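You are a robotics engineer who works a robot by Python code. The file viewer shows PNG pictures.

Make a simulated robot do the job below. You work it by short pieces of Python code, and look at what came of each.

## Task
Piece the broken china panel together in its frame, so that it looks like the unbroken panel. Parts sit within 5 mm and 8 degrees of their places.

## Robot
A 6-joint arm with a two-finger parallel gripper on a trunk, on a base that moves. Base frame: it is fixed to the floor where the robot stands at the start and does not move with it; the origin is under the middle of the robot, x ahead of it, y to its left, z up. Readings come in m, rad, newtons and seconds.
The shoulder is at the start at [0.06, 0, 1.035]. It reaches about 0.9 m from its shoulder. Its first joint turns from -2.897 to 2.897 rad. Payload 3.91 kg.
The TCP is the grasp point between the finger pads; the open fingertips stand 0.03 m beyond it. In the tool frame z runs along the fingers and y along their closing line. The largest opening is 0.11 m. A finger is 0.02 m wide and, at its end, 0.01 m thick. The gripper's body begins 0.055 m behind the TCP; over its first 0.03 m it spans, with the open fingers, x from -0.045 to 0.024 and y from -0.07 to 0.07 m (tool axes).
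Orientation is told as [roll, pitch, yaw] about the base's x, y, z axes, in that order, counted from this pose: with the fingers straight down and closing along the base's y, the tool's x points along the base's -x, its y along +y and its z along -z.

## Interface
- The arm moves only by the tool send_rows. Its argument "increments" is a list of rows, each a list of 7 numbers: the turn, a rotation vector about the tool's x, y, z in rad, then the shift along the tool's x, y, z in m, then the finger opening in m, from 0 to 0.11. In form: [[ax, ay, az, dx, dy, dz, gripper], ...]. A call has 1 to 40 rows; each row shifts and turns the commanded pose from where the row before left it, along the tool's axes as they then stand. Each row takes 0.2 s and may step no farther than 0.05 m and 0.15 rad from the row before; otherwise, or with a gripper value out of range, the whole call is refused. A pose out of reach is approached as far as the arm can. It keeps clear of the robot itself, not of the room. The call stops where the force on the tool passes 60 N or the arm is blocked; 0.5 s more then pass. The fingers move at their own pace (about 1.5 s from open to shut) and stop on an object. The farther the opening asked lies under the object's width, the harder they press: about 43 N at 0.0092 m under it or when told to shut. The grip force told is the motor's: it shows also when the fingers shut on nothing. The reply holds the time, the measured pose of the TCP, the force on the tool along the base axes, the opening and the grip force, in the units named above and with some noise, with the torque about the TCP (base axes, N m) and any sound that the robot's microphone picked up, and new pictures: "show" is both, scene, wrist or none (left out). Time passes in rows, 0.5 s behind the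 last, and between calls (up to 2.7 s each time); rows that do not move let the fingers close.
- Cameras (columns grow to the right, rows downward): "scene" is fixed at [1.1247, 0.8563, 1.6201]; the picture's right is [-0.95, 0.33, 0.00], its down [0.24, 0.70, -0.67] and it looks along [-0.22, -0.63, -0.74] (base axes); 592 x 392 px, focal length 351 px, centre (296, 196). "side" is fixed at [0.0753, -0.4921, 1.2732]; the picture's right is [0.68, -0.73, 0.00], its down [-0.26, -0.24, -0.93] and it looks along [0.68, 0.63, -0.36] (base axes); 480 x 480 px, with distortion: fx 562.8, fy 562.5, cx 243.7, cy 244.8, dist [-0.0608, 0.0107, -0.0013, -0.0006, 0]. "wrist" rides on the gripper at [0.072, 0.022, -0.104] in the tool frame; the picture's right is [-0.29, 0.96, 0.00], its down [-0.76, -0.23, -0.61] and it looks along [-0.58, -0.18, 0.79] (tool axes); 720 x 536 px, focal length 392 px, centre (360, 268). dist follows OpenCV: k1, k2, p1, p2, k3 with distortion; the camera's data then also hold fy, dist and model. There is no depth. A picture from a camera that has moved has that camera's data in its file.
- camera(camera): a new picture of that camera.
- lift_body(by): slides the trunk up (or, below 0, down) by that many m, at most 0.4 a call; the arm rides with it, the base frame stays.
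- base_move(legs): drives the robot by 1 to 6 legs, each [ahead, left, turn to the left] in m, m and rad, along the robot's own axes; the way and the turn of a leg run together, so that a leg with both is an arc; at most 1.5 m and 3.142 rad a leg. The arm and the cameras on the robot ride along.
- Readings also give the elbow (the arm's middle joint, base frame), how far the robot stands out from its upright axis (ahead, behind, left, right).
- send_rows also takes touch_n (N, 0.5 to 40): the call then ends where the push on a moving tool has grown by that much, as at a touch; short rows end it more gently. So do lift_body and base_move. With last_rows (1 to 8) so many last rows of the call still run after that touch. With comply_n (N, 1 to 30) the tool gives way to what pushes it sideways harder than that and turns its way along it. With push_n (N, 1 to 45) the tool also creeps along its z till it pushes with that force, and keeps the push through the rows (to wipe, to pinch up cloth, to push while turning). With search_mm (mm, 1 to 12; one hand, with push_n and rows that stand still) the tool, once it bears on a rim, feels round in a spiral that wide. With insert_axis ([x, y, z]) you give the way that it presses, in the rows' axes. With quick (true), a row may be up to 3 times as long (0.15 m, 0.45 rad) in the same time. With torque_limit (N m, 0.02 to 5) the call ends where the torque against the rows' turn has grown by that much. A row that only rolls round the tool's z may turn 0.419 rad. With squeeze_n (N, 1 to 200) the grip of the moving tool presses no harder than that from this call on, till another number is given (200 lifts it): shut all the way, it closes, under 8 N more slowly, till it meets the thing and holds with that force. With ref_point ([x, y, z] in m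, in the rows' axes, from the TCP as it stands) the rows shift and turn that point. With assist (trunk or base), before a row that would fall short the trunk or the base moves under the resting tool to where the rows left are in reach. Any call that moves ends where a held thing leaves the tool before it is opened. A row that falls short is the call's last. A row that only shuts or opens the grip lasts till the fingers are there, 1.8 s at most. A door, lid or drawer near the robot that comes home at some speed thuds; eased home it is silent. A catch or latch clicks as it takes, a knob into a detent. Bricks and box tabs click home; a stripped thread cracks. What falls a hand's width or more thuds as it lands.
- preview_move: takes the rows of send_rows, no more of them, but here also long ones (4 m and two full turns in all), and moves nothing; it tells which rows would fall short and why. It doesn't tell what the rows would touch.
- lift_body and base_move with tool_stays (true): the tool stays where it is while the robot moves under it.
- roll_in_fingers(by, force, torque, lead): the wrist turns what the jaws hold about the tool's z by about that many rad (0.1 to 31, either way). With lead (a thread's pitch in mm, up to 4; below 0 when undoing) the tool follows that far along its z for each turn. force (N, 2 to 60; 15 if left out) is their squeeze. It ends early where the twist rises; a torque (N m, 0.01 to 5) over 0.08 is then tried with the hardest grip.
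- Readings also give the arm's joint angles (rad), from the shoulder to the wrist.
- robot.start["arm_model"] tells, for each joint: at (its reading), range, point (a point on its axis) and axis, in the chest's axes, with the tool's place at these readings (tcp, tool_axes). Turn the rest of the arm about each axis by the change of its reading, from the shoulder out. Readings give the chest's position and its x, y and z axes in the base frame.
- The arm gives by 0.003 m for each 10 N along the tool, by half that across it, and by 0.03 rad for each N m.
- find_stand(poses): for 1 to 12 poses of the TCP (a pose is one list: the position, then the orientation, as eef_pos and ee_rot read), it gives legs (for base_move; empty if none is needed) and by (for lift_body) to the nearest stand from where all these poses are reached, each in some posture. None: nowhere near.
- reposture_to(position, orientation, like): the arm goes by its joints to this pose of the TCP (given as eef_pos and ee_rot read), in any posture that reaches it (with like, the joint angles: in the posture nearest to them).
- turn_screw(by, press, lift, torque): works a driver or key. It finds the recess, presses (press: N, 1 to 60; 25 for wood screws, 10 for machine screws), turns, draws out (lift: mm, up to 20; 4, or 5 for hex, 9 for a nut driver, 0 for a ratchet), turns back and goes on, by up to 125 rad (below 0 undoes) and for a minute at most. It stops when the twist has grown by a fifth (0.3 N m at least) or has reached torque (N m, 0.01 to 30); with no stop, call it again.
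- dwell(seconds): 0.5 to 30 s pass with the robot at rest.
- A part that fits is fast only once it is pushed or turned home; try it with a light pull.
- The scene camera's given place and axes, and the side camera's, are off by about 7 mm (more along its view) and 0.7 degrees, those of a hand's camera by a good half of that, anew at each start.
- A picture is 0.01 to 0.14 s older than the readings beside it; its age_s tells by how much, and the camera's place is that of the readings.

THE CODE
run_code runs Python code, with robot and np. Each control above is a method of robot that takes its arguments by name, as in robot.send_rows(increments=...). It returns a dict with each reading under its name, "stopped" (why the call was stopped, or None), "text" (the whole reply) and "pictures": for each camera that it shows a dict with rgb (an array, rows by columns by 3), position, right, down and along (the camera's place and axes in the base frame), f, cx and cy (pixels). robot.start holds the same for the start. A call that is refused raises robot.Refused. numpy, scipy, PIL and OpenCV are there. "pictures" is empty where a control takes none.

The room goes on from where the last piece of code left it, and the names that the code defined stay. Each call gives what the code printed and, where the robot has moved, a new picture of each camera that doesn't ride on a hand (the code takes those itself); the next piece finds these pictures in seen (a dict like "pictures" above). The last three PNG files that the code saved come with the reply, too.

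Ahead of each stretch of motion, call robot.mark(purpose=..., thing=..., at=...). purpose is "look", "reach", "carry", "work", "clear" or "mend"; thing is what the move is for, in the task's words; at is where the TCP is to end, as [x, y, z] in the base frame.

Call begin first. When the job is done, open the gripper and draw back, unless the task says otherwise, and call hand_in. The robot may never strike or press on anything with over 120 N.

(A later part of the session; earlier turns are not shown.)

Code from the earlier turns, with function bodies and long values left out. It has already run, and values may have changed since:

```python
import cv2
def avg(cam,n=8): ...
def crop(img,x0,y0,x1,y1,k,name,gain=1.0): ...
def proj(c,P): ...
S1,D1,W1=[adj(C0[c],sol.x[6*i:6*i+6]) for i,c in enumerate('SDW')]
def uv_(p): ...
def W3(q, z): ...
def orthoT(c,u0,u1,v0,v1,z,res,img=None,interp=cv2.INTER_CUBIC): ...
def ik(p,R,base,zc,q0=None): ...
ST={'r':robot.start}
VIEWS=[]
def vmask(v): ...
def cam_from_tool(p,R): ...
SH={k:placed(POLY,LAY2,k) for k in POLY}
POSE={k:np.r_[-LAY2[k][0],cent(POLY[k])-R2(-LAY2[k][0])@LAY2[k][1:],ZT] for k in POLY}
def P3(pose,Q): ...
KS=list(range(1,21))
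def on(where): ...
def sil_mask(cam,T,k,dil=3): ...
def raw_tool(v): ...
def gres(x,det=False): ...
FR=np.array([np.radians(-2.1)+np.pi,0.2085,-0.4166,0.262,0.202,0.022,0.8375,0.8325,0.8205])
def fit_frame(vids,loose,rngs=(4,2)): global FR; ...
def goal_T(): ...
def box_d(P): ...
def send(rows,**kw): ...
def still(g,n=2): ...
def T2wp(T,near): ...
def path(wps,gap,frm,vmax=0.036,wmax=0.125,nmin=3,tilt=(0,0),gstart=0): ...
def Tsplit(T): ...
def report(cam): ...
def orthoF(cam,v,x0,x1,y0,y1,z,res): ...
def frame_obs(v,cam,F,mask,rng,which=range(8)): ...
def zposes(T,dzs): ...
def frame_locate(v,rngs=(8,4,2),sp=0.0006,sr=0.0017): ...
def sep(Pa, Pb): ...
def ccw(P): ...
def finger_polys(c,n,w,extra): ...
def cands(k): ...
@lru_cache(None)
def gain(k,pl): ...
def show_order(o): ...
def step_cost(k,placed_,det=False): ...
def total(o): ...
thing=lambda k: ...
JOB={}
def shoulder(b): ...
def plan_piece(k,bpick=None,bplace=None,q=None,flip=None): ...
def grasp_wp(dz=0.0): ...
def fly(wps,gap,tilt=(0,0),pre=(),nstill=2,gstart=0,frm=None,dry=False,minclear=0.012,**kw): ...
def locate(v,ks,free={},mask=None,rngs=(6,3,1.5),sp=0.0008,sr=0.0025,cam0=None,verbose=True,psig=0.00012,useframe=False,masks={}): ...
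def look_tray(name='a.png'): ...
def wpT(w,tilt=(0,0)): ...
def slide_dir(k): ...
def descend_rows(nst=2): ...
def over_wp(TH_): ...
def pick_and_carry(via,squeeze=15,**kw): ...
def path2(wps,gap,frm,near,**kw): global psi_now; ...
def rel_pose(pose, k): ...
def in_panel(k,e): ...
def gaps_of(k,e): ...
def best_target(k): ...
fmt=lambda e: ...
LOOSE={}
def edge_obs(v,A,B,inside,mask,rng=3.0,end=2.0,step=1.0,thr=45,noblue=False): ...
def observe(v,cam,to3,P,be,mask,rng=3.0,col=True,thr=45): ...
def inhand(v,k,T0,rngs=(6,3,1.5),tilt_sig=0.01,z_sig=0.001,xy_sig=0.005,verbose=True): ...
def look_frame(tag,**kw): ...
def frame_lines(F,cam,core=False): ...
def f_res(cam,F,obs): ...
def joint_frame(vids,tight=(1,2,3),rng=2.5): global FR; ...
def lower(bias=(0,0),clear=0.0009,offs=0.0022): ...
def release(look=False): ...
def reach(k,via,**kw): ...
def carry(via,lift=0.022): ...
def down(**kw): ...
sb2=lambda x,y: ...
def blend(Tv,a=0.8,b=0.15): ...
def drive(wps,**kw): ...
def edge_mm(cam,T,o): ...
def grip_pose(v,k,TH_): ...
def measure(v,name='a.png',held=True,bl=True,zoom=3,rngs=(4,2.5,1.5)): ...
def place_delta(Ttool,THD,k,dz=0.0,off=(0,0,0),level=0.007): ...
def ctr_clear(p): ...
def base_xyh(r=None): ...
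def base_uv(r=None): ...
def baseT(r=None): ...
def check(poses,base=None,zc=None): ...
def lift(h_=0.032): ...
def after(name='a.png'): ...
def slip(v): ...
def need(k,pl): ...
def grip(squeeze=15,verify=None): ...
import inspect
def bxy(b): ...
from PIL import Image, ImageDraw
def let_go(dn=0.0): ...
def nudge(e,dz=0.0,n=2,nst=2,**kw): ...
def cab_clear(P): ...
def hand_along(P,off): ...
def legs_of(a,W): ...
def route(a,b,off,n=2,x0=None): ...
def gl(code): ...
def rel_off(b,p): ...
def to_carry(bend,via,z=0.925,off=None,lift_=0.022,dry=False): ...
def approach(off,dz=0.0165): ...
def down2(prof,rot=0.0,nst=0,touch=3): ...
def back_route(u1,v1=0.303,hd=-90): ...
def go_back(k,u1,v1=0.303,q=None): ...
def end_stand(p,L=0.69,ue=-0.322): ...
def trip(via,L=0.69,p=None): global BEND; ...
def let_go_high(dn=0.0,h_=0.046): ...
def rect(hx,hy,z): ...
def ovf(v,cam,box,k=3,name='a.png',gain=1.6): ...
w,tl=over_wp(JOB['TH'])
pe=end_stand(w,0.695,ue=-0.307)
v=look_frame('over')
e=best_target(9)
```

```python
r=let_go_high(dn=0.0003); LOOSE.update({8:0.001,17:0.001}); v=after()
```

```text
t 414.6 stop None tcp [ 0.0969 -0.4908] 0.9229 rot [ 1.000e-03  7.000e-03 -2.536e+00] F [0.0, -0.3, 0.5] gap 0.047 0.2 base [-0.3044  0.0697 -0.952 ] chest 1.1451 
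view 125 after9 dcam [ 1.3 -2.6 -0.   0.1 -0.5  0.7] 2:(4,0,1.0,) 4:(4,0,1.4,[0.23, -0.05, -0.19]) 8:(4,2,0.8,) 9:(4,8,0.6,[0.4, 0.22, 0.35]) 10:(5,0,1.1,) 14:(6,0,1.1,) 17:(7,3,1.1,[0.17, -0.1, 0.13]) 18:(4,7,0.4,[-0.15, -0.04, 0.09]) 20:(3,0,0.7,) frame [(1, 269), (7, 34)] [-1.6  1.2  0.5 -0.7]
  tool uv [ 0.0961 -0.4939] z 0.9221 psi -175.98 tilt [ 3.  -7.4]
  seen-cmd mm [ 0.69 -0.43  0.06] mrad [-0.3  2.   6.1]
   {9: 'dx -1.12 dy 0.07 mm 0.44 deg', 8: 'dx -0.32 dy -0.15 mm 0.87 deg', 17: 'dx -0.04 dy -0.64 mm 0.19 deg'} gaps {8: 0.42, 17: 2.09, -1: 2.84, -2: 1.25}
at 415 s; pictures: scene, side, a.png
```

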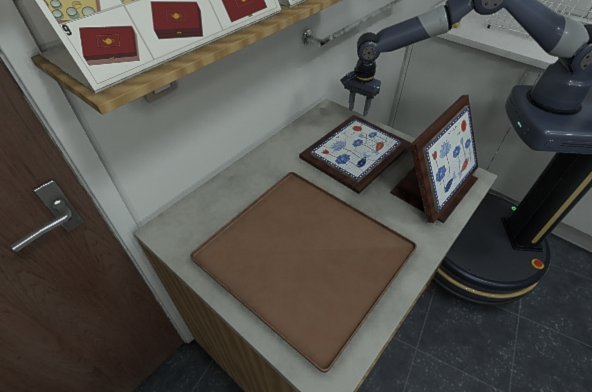

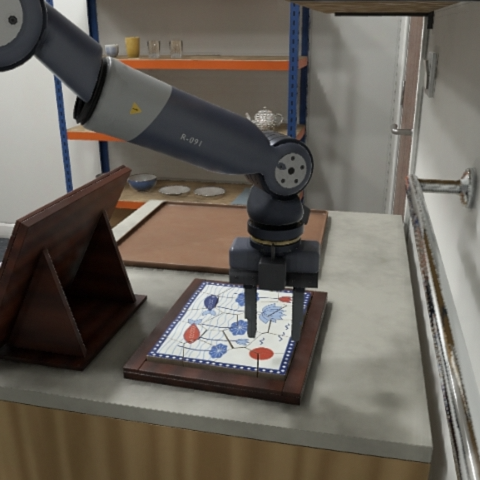

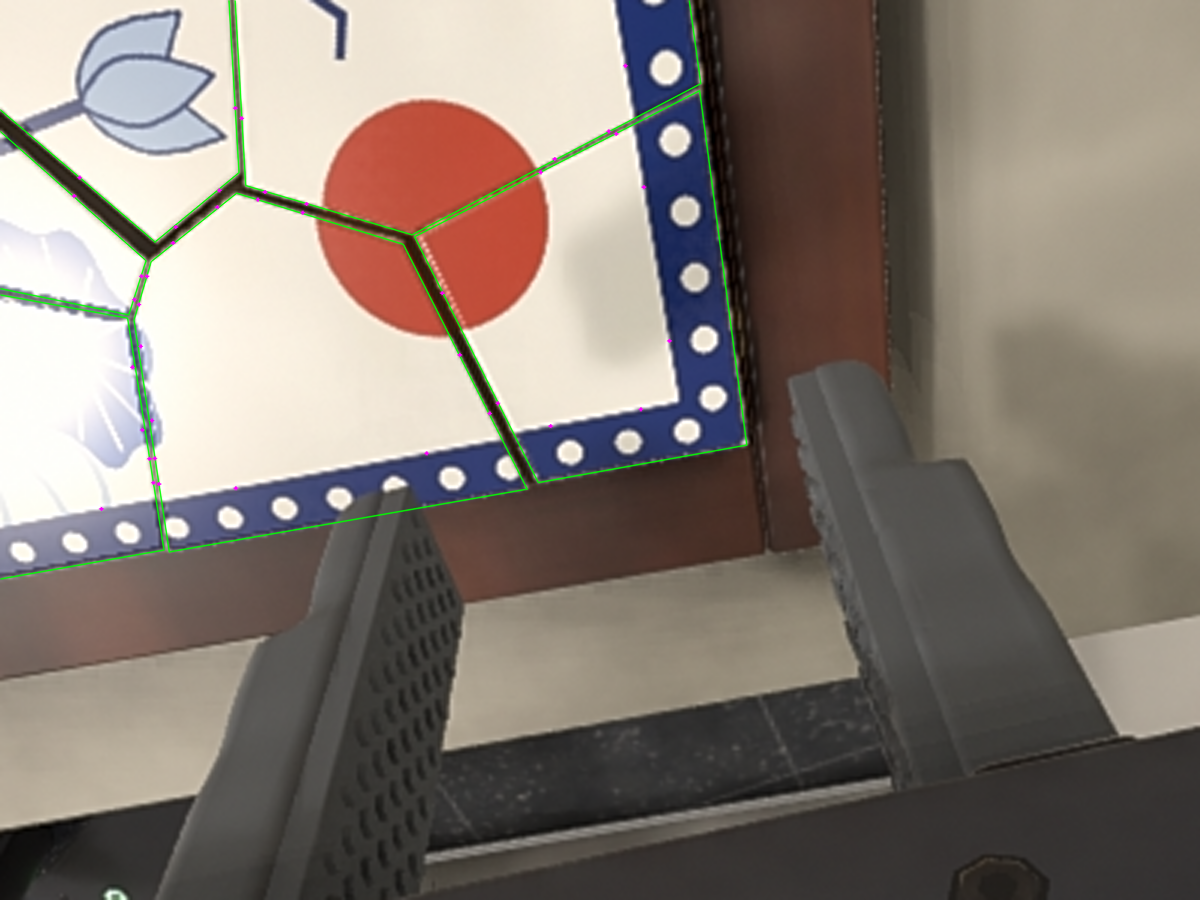

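```python
v=VIEWS[-1]; m0=vmask(v); gx,gy=np.meshgrid(np.linspace(-0.13,0.13,27),np.linspace(-0.1,0.1,21)); GP=P3(np.r_[FR[:3],0.844],np.c_[gx.ravel(),gy.ravel()])
for u_ in (0.14,0.18,0.22,0.26):
  for z_ in (1.0,1.04,1.08):
    T_=wpT((u_,-0.375,z_,-176)); c_=cam_from_tool(T_[:3,3],T_[:3,:3]); q_=proj(c_,GP); ok=(q_[:,0]>0)&(q_[:,0]<719)&(q_[:,1]>0)&(q_[:,1]<535)
    vis=ok.copy(); vis[ok]=~m0[q_[ok,1].astype(int),q_[ok,0].astype(int)].astype(bool); print(u_,z_,ok.mean().round(2),vis.mean().round(2))
poses=fly([(0.14,-0.43,0.97,-176),(0.21,-0.375,1.06,-176)],0.08,dry=True)
q=np.array(ST['r']['joint angles']); base=[*ST['r']['chest position'][:2],base_xyh()[2]]
for p_,R_ in poses[::2]+poses[-1:]:
    q,e_,pts=ik(p_,R_,base,ST['r']['chest position'][2],q); print(np.round(np.c_[uv_(np.array(pts)[3:7]),np.array(pts)[3:7,2]],3).tolist())
```

```text
0.14 1.0 0.44 0.42
0.14 1.04 0.43 0.42
0.14 1.08 0.42 0.42
0.18 1.0 0.58 0.53
0.18 1.04 0.57 0.54
0.18 1.08 0.57 0.54
0.22 1.0 0.73 0.61
0.22 1.04 0.72 0.63
0.22 1.08 0.71 0.65
0.26 1.0 0.88 0.69
0.26 1.04 0.87 0.72
0.26 1.08 0.86 0.73
  check: ik err 0.0000 hand 0.097 arm 0.162 elbow 0.73 q7 2.38
[[-0.073, -0.247, 1.3], [-0.023, -0.316, 1.228], [0.1, -0.483, 1.133], [0.101, -0.483, 1.063]]
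[[-0.063, -0.219, 1.33], [-0.007, -0.284, 1.258], [0.128, -0.442, 1.163], [0.129, -0.442, 1.093]]
[[-0.053, -0.192, 1.35], [0.011, -0.256, 1.285], [0.164, -0.406, 1.205], [0.164, -0.406, 1.135]]
[[-0.045, -0.174, 1.359], [0.029, -0.238, 1.303], [0.196, -0.383, 1.246], [0.196, -0.382, 1.176]]
[[-0.04, -0.169, 1.359], [0.037, -0.232, 1.309], [0.21, -0.375, 1.265], [0.21, -0.375, 1.195]]
[[-0.04, -0.169, 1.359], [0.037, -0.232, 1.309], [0.21, -0.375, 1.265], [0.21, -0.375, 1.195]]
at 415 s; pictures: none, as the robot has not moved
```

```python
robot.mark(purpose='clear',thing='china panel',at=list(W3((0.03,-0.36),1.05)))
r=fly([(0.075,-0.44,0.975,-176),(0.03,-0.36,1.05,-176)],0.09)
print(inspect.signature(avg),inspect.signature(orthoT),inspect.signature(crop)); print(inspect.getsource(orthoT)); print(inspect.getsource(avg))
for j in sorted(on('frame')): print(j,fmt(rel_pose(POSE[j],j)))
```

```text
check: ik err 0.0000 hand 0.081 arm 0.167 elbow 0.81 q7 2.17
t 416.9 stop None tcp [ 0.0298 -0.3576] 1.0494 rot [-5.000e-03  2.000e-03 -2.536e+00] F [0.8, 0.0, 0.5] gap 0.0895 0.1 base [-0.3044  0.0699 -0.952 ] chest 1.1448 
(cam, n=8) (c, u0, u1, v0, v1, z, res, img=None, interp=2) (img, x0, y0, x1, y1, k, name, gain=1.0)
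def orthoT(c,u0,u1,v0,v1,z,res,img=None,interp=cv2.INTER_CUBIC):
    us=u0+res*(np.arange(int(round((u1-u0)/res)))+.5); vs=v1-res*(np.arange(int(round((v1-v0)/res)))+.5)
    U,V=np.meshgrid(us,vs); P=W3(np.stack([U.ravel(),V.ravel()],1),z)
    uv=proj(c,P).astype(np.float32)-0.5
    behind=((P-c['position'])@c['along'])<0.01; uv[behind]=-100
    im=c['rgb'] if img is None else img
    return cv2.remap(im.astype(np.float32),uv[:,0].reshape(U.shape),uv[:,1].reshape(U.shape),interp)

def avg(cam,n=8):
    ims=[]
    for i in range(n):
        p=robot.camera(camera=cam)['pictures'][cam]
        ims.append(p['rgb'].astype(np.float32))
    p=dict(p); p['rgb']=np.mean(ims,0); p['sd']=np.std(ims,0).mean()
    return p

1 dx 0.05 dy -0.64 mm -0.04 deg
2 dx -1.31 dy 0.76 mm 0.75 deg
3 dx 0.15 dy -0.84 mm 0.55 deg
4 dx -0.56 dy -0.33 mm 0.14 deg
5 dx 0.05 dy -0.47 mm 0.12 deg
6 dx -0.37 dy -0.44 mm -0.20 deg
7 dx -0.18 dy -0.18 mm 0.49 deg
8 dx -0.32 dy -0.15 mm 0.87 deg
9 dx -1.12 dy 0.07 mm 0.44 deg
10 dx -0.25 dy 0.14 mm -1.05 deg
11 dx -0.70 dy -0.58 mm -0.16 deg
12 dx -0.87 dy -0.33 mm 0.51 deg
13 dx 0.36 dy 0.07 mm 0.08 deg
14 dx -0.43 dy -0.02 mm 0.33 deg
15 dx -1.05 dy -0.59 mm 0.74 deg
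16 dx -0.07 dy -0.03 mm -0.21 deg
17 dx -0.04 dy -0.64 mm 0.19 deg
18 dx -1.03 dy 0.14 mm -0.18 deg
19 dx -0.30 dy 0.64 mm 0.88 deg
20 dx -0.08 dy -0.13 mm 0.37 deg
at 417 s; pictures: scene, side
```

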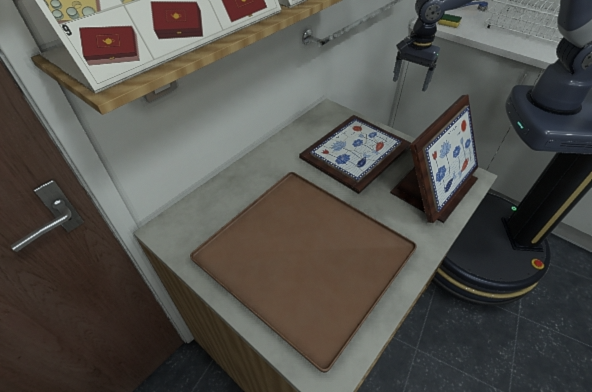

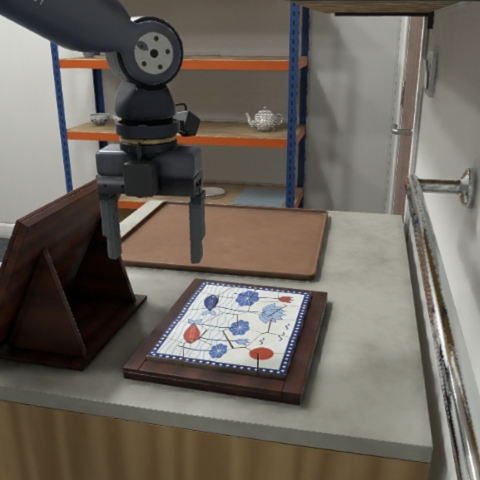

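```python
sd=avg('side',10); sc=avg('scene',10)
res=0.0003; xs=np.arange(-0.165,0.165,res); ys=np.arange(0.135,-0.135,-res); Xg,Yg=np.meshgrid(xs,ys)
def panel_view(c,img):
    P=P3(np.r_[FR[:3],FR[7]+0.012],np.c_[Xg.ravel(),Yg.ravel()]); q=proj(c,P).astype(np.float32)-0.5
    return np.clip(cv2.remap(img.astype(np.float32),q[:,0].reshape(Xg.shape),q[:,1].reshape(Xg.shape),cv2.INTER_CUBIC),0,255).astype(np.uint8)
im=panel_view(D1,sd['rgb']); im2=im.copy()
for k in KS: cv2.polylines(im2,[np.int32(np.c_[(SH[k][:,0]+0.165)/res,(0.135-SH[k][:,1])/res])],True,(0,200,0),1)
Image.fromarray(im2).save('a.png')
a=cv2.resize(np.clip(sc['rgb'][85:235,290:500]*1.4,0,255).astype(np.uint8),None,fx=6,fy=6,interpolation=cv2.INTER_CUBIC); Image.fromarray(a).save('b.png')
s0=robot.start['pictures']['scene']['rgb'].astype(np.float32); d0=robot.start['pictures']['side']['rgb'].astype(np.float32)
top=np.hstack([s0,sc['rgb']]); bot=np.hstack([d0,sd['rgb'],np.zeros((480,224,3))]); Image.fromarray(np.clip(np.vstack([top,bot]),0,255).astype(np.uint8)).save('c.png')
E=np.array([rel_pose(POSE[j],j) for j in KS]); print(len(on('frame')),'max offset mm %.2f, max angle %.2f'%(np.hypot(E[:,0],E[:,1]).max()*1e3,np.degrees(np.abs(E[:,2])).max()))
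```

```text
20 max offset mm 1.51, max angle 1.05
at 417 s; pictures: a.png, b.png, c.png
```

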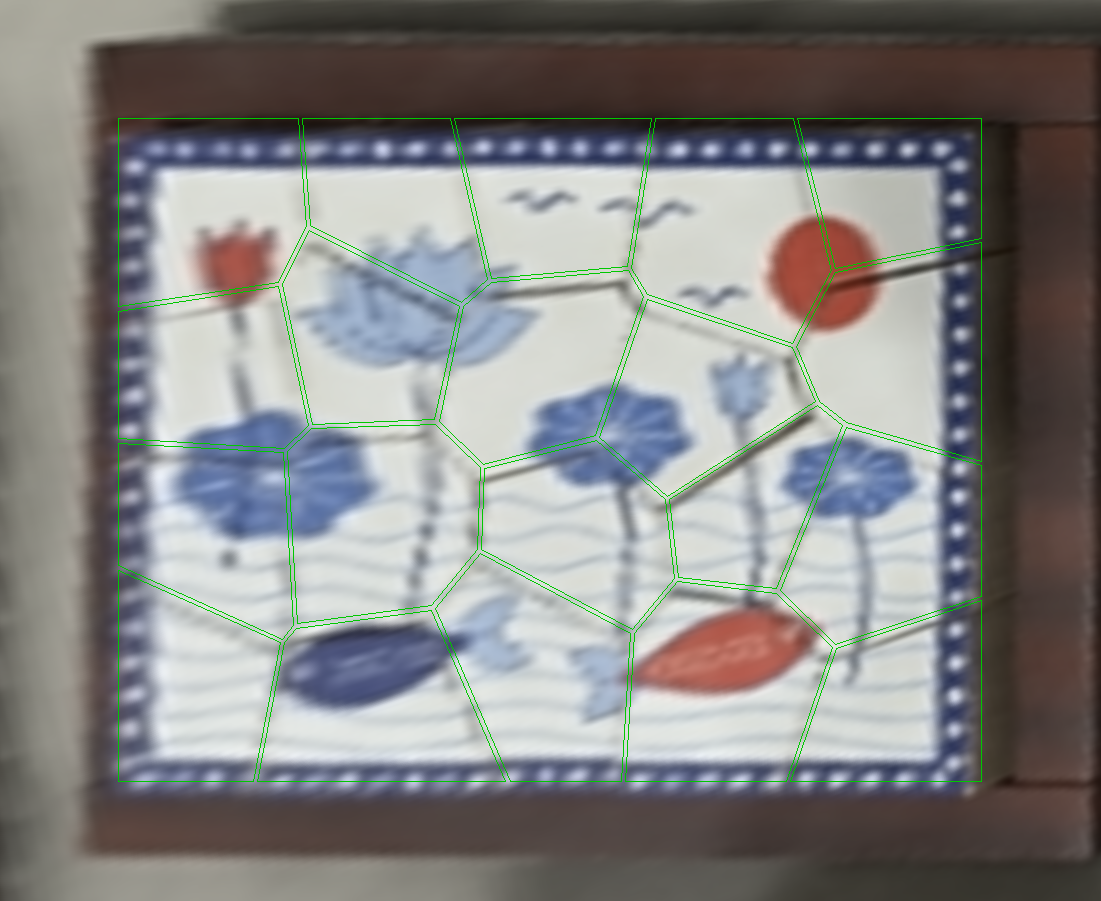

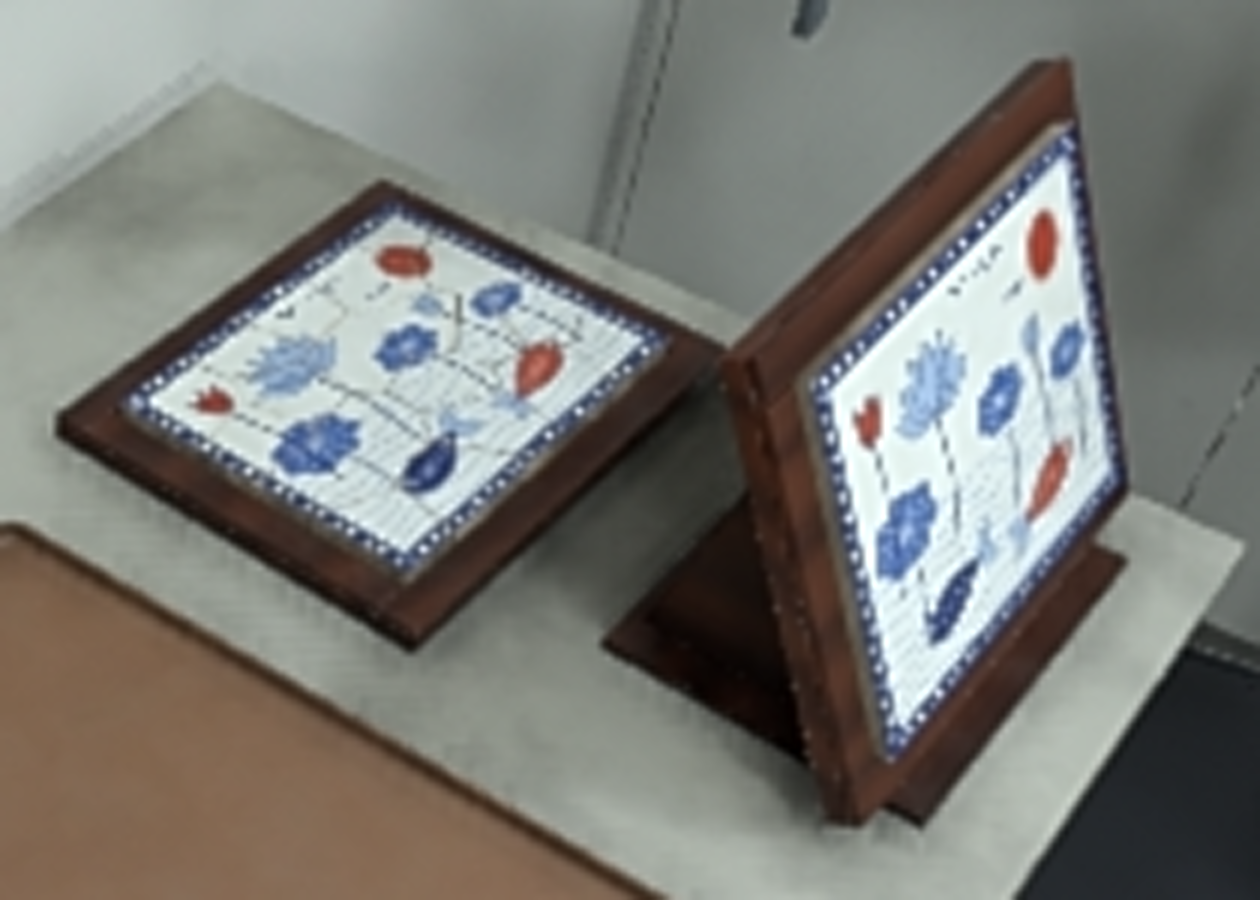

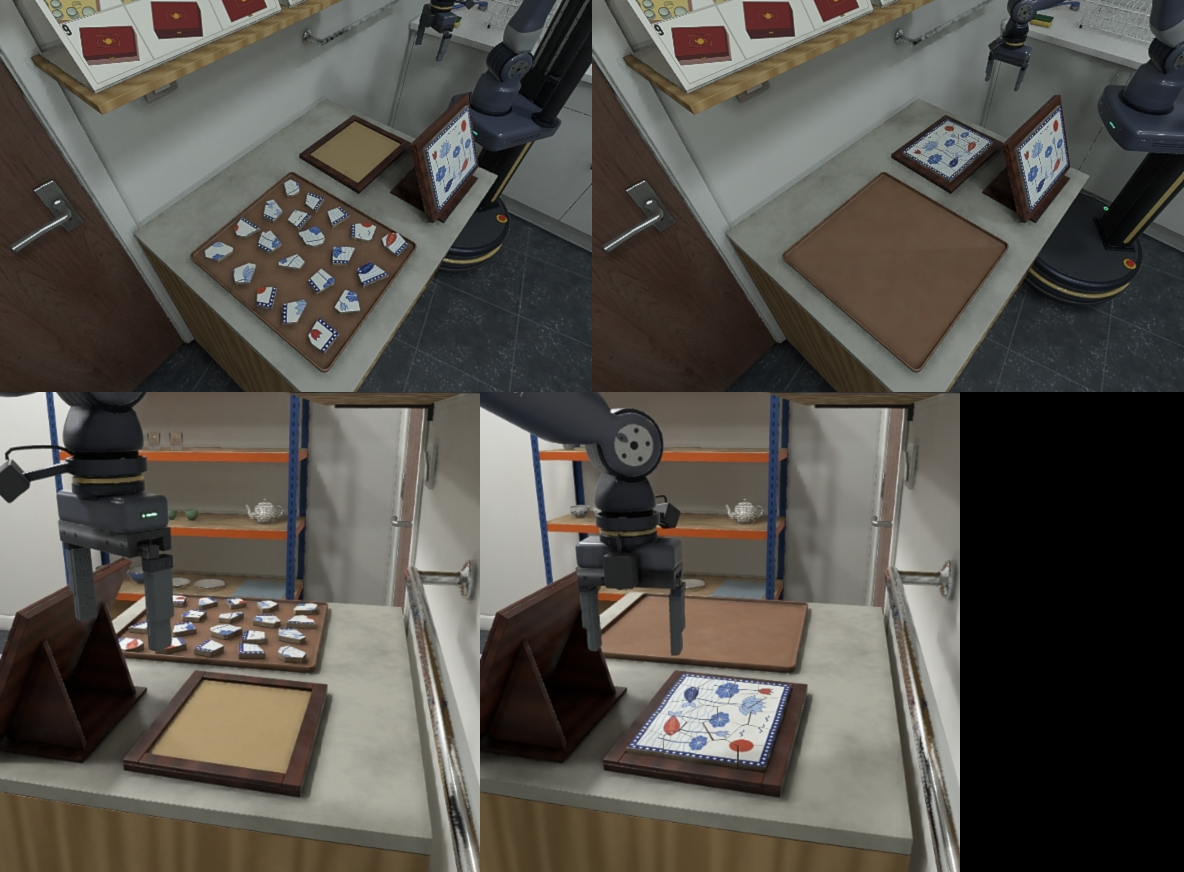

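Request:
hand_in()

```text
Handed in.
```

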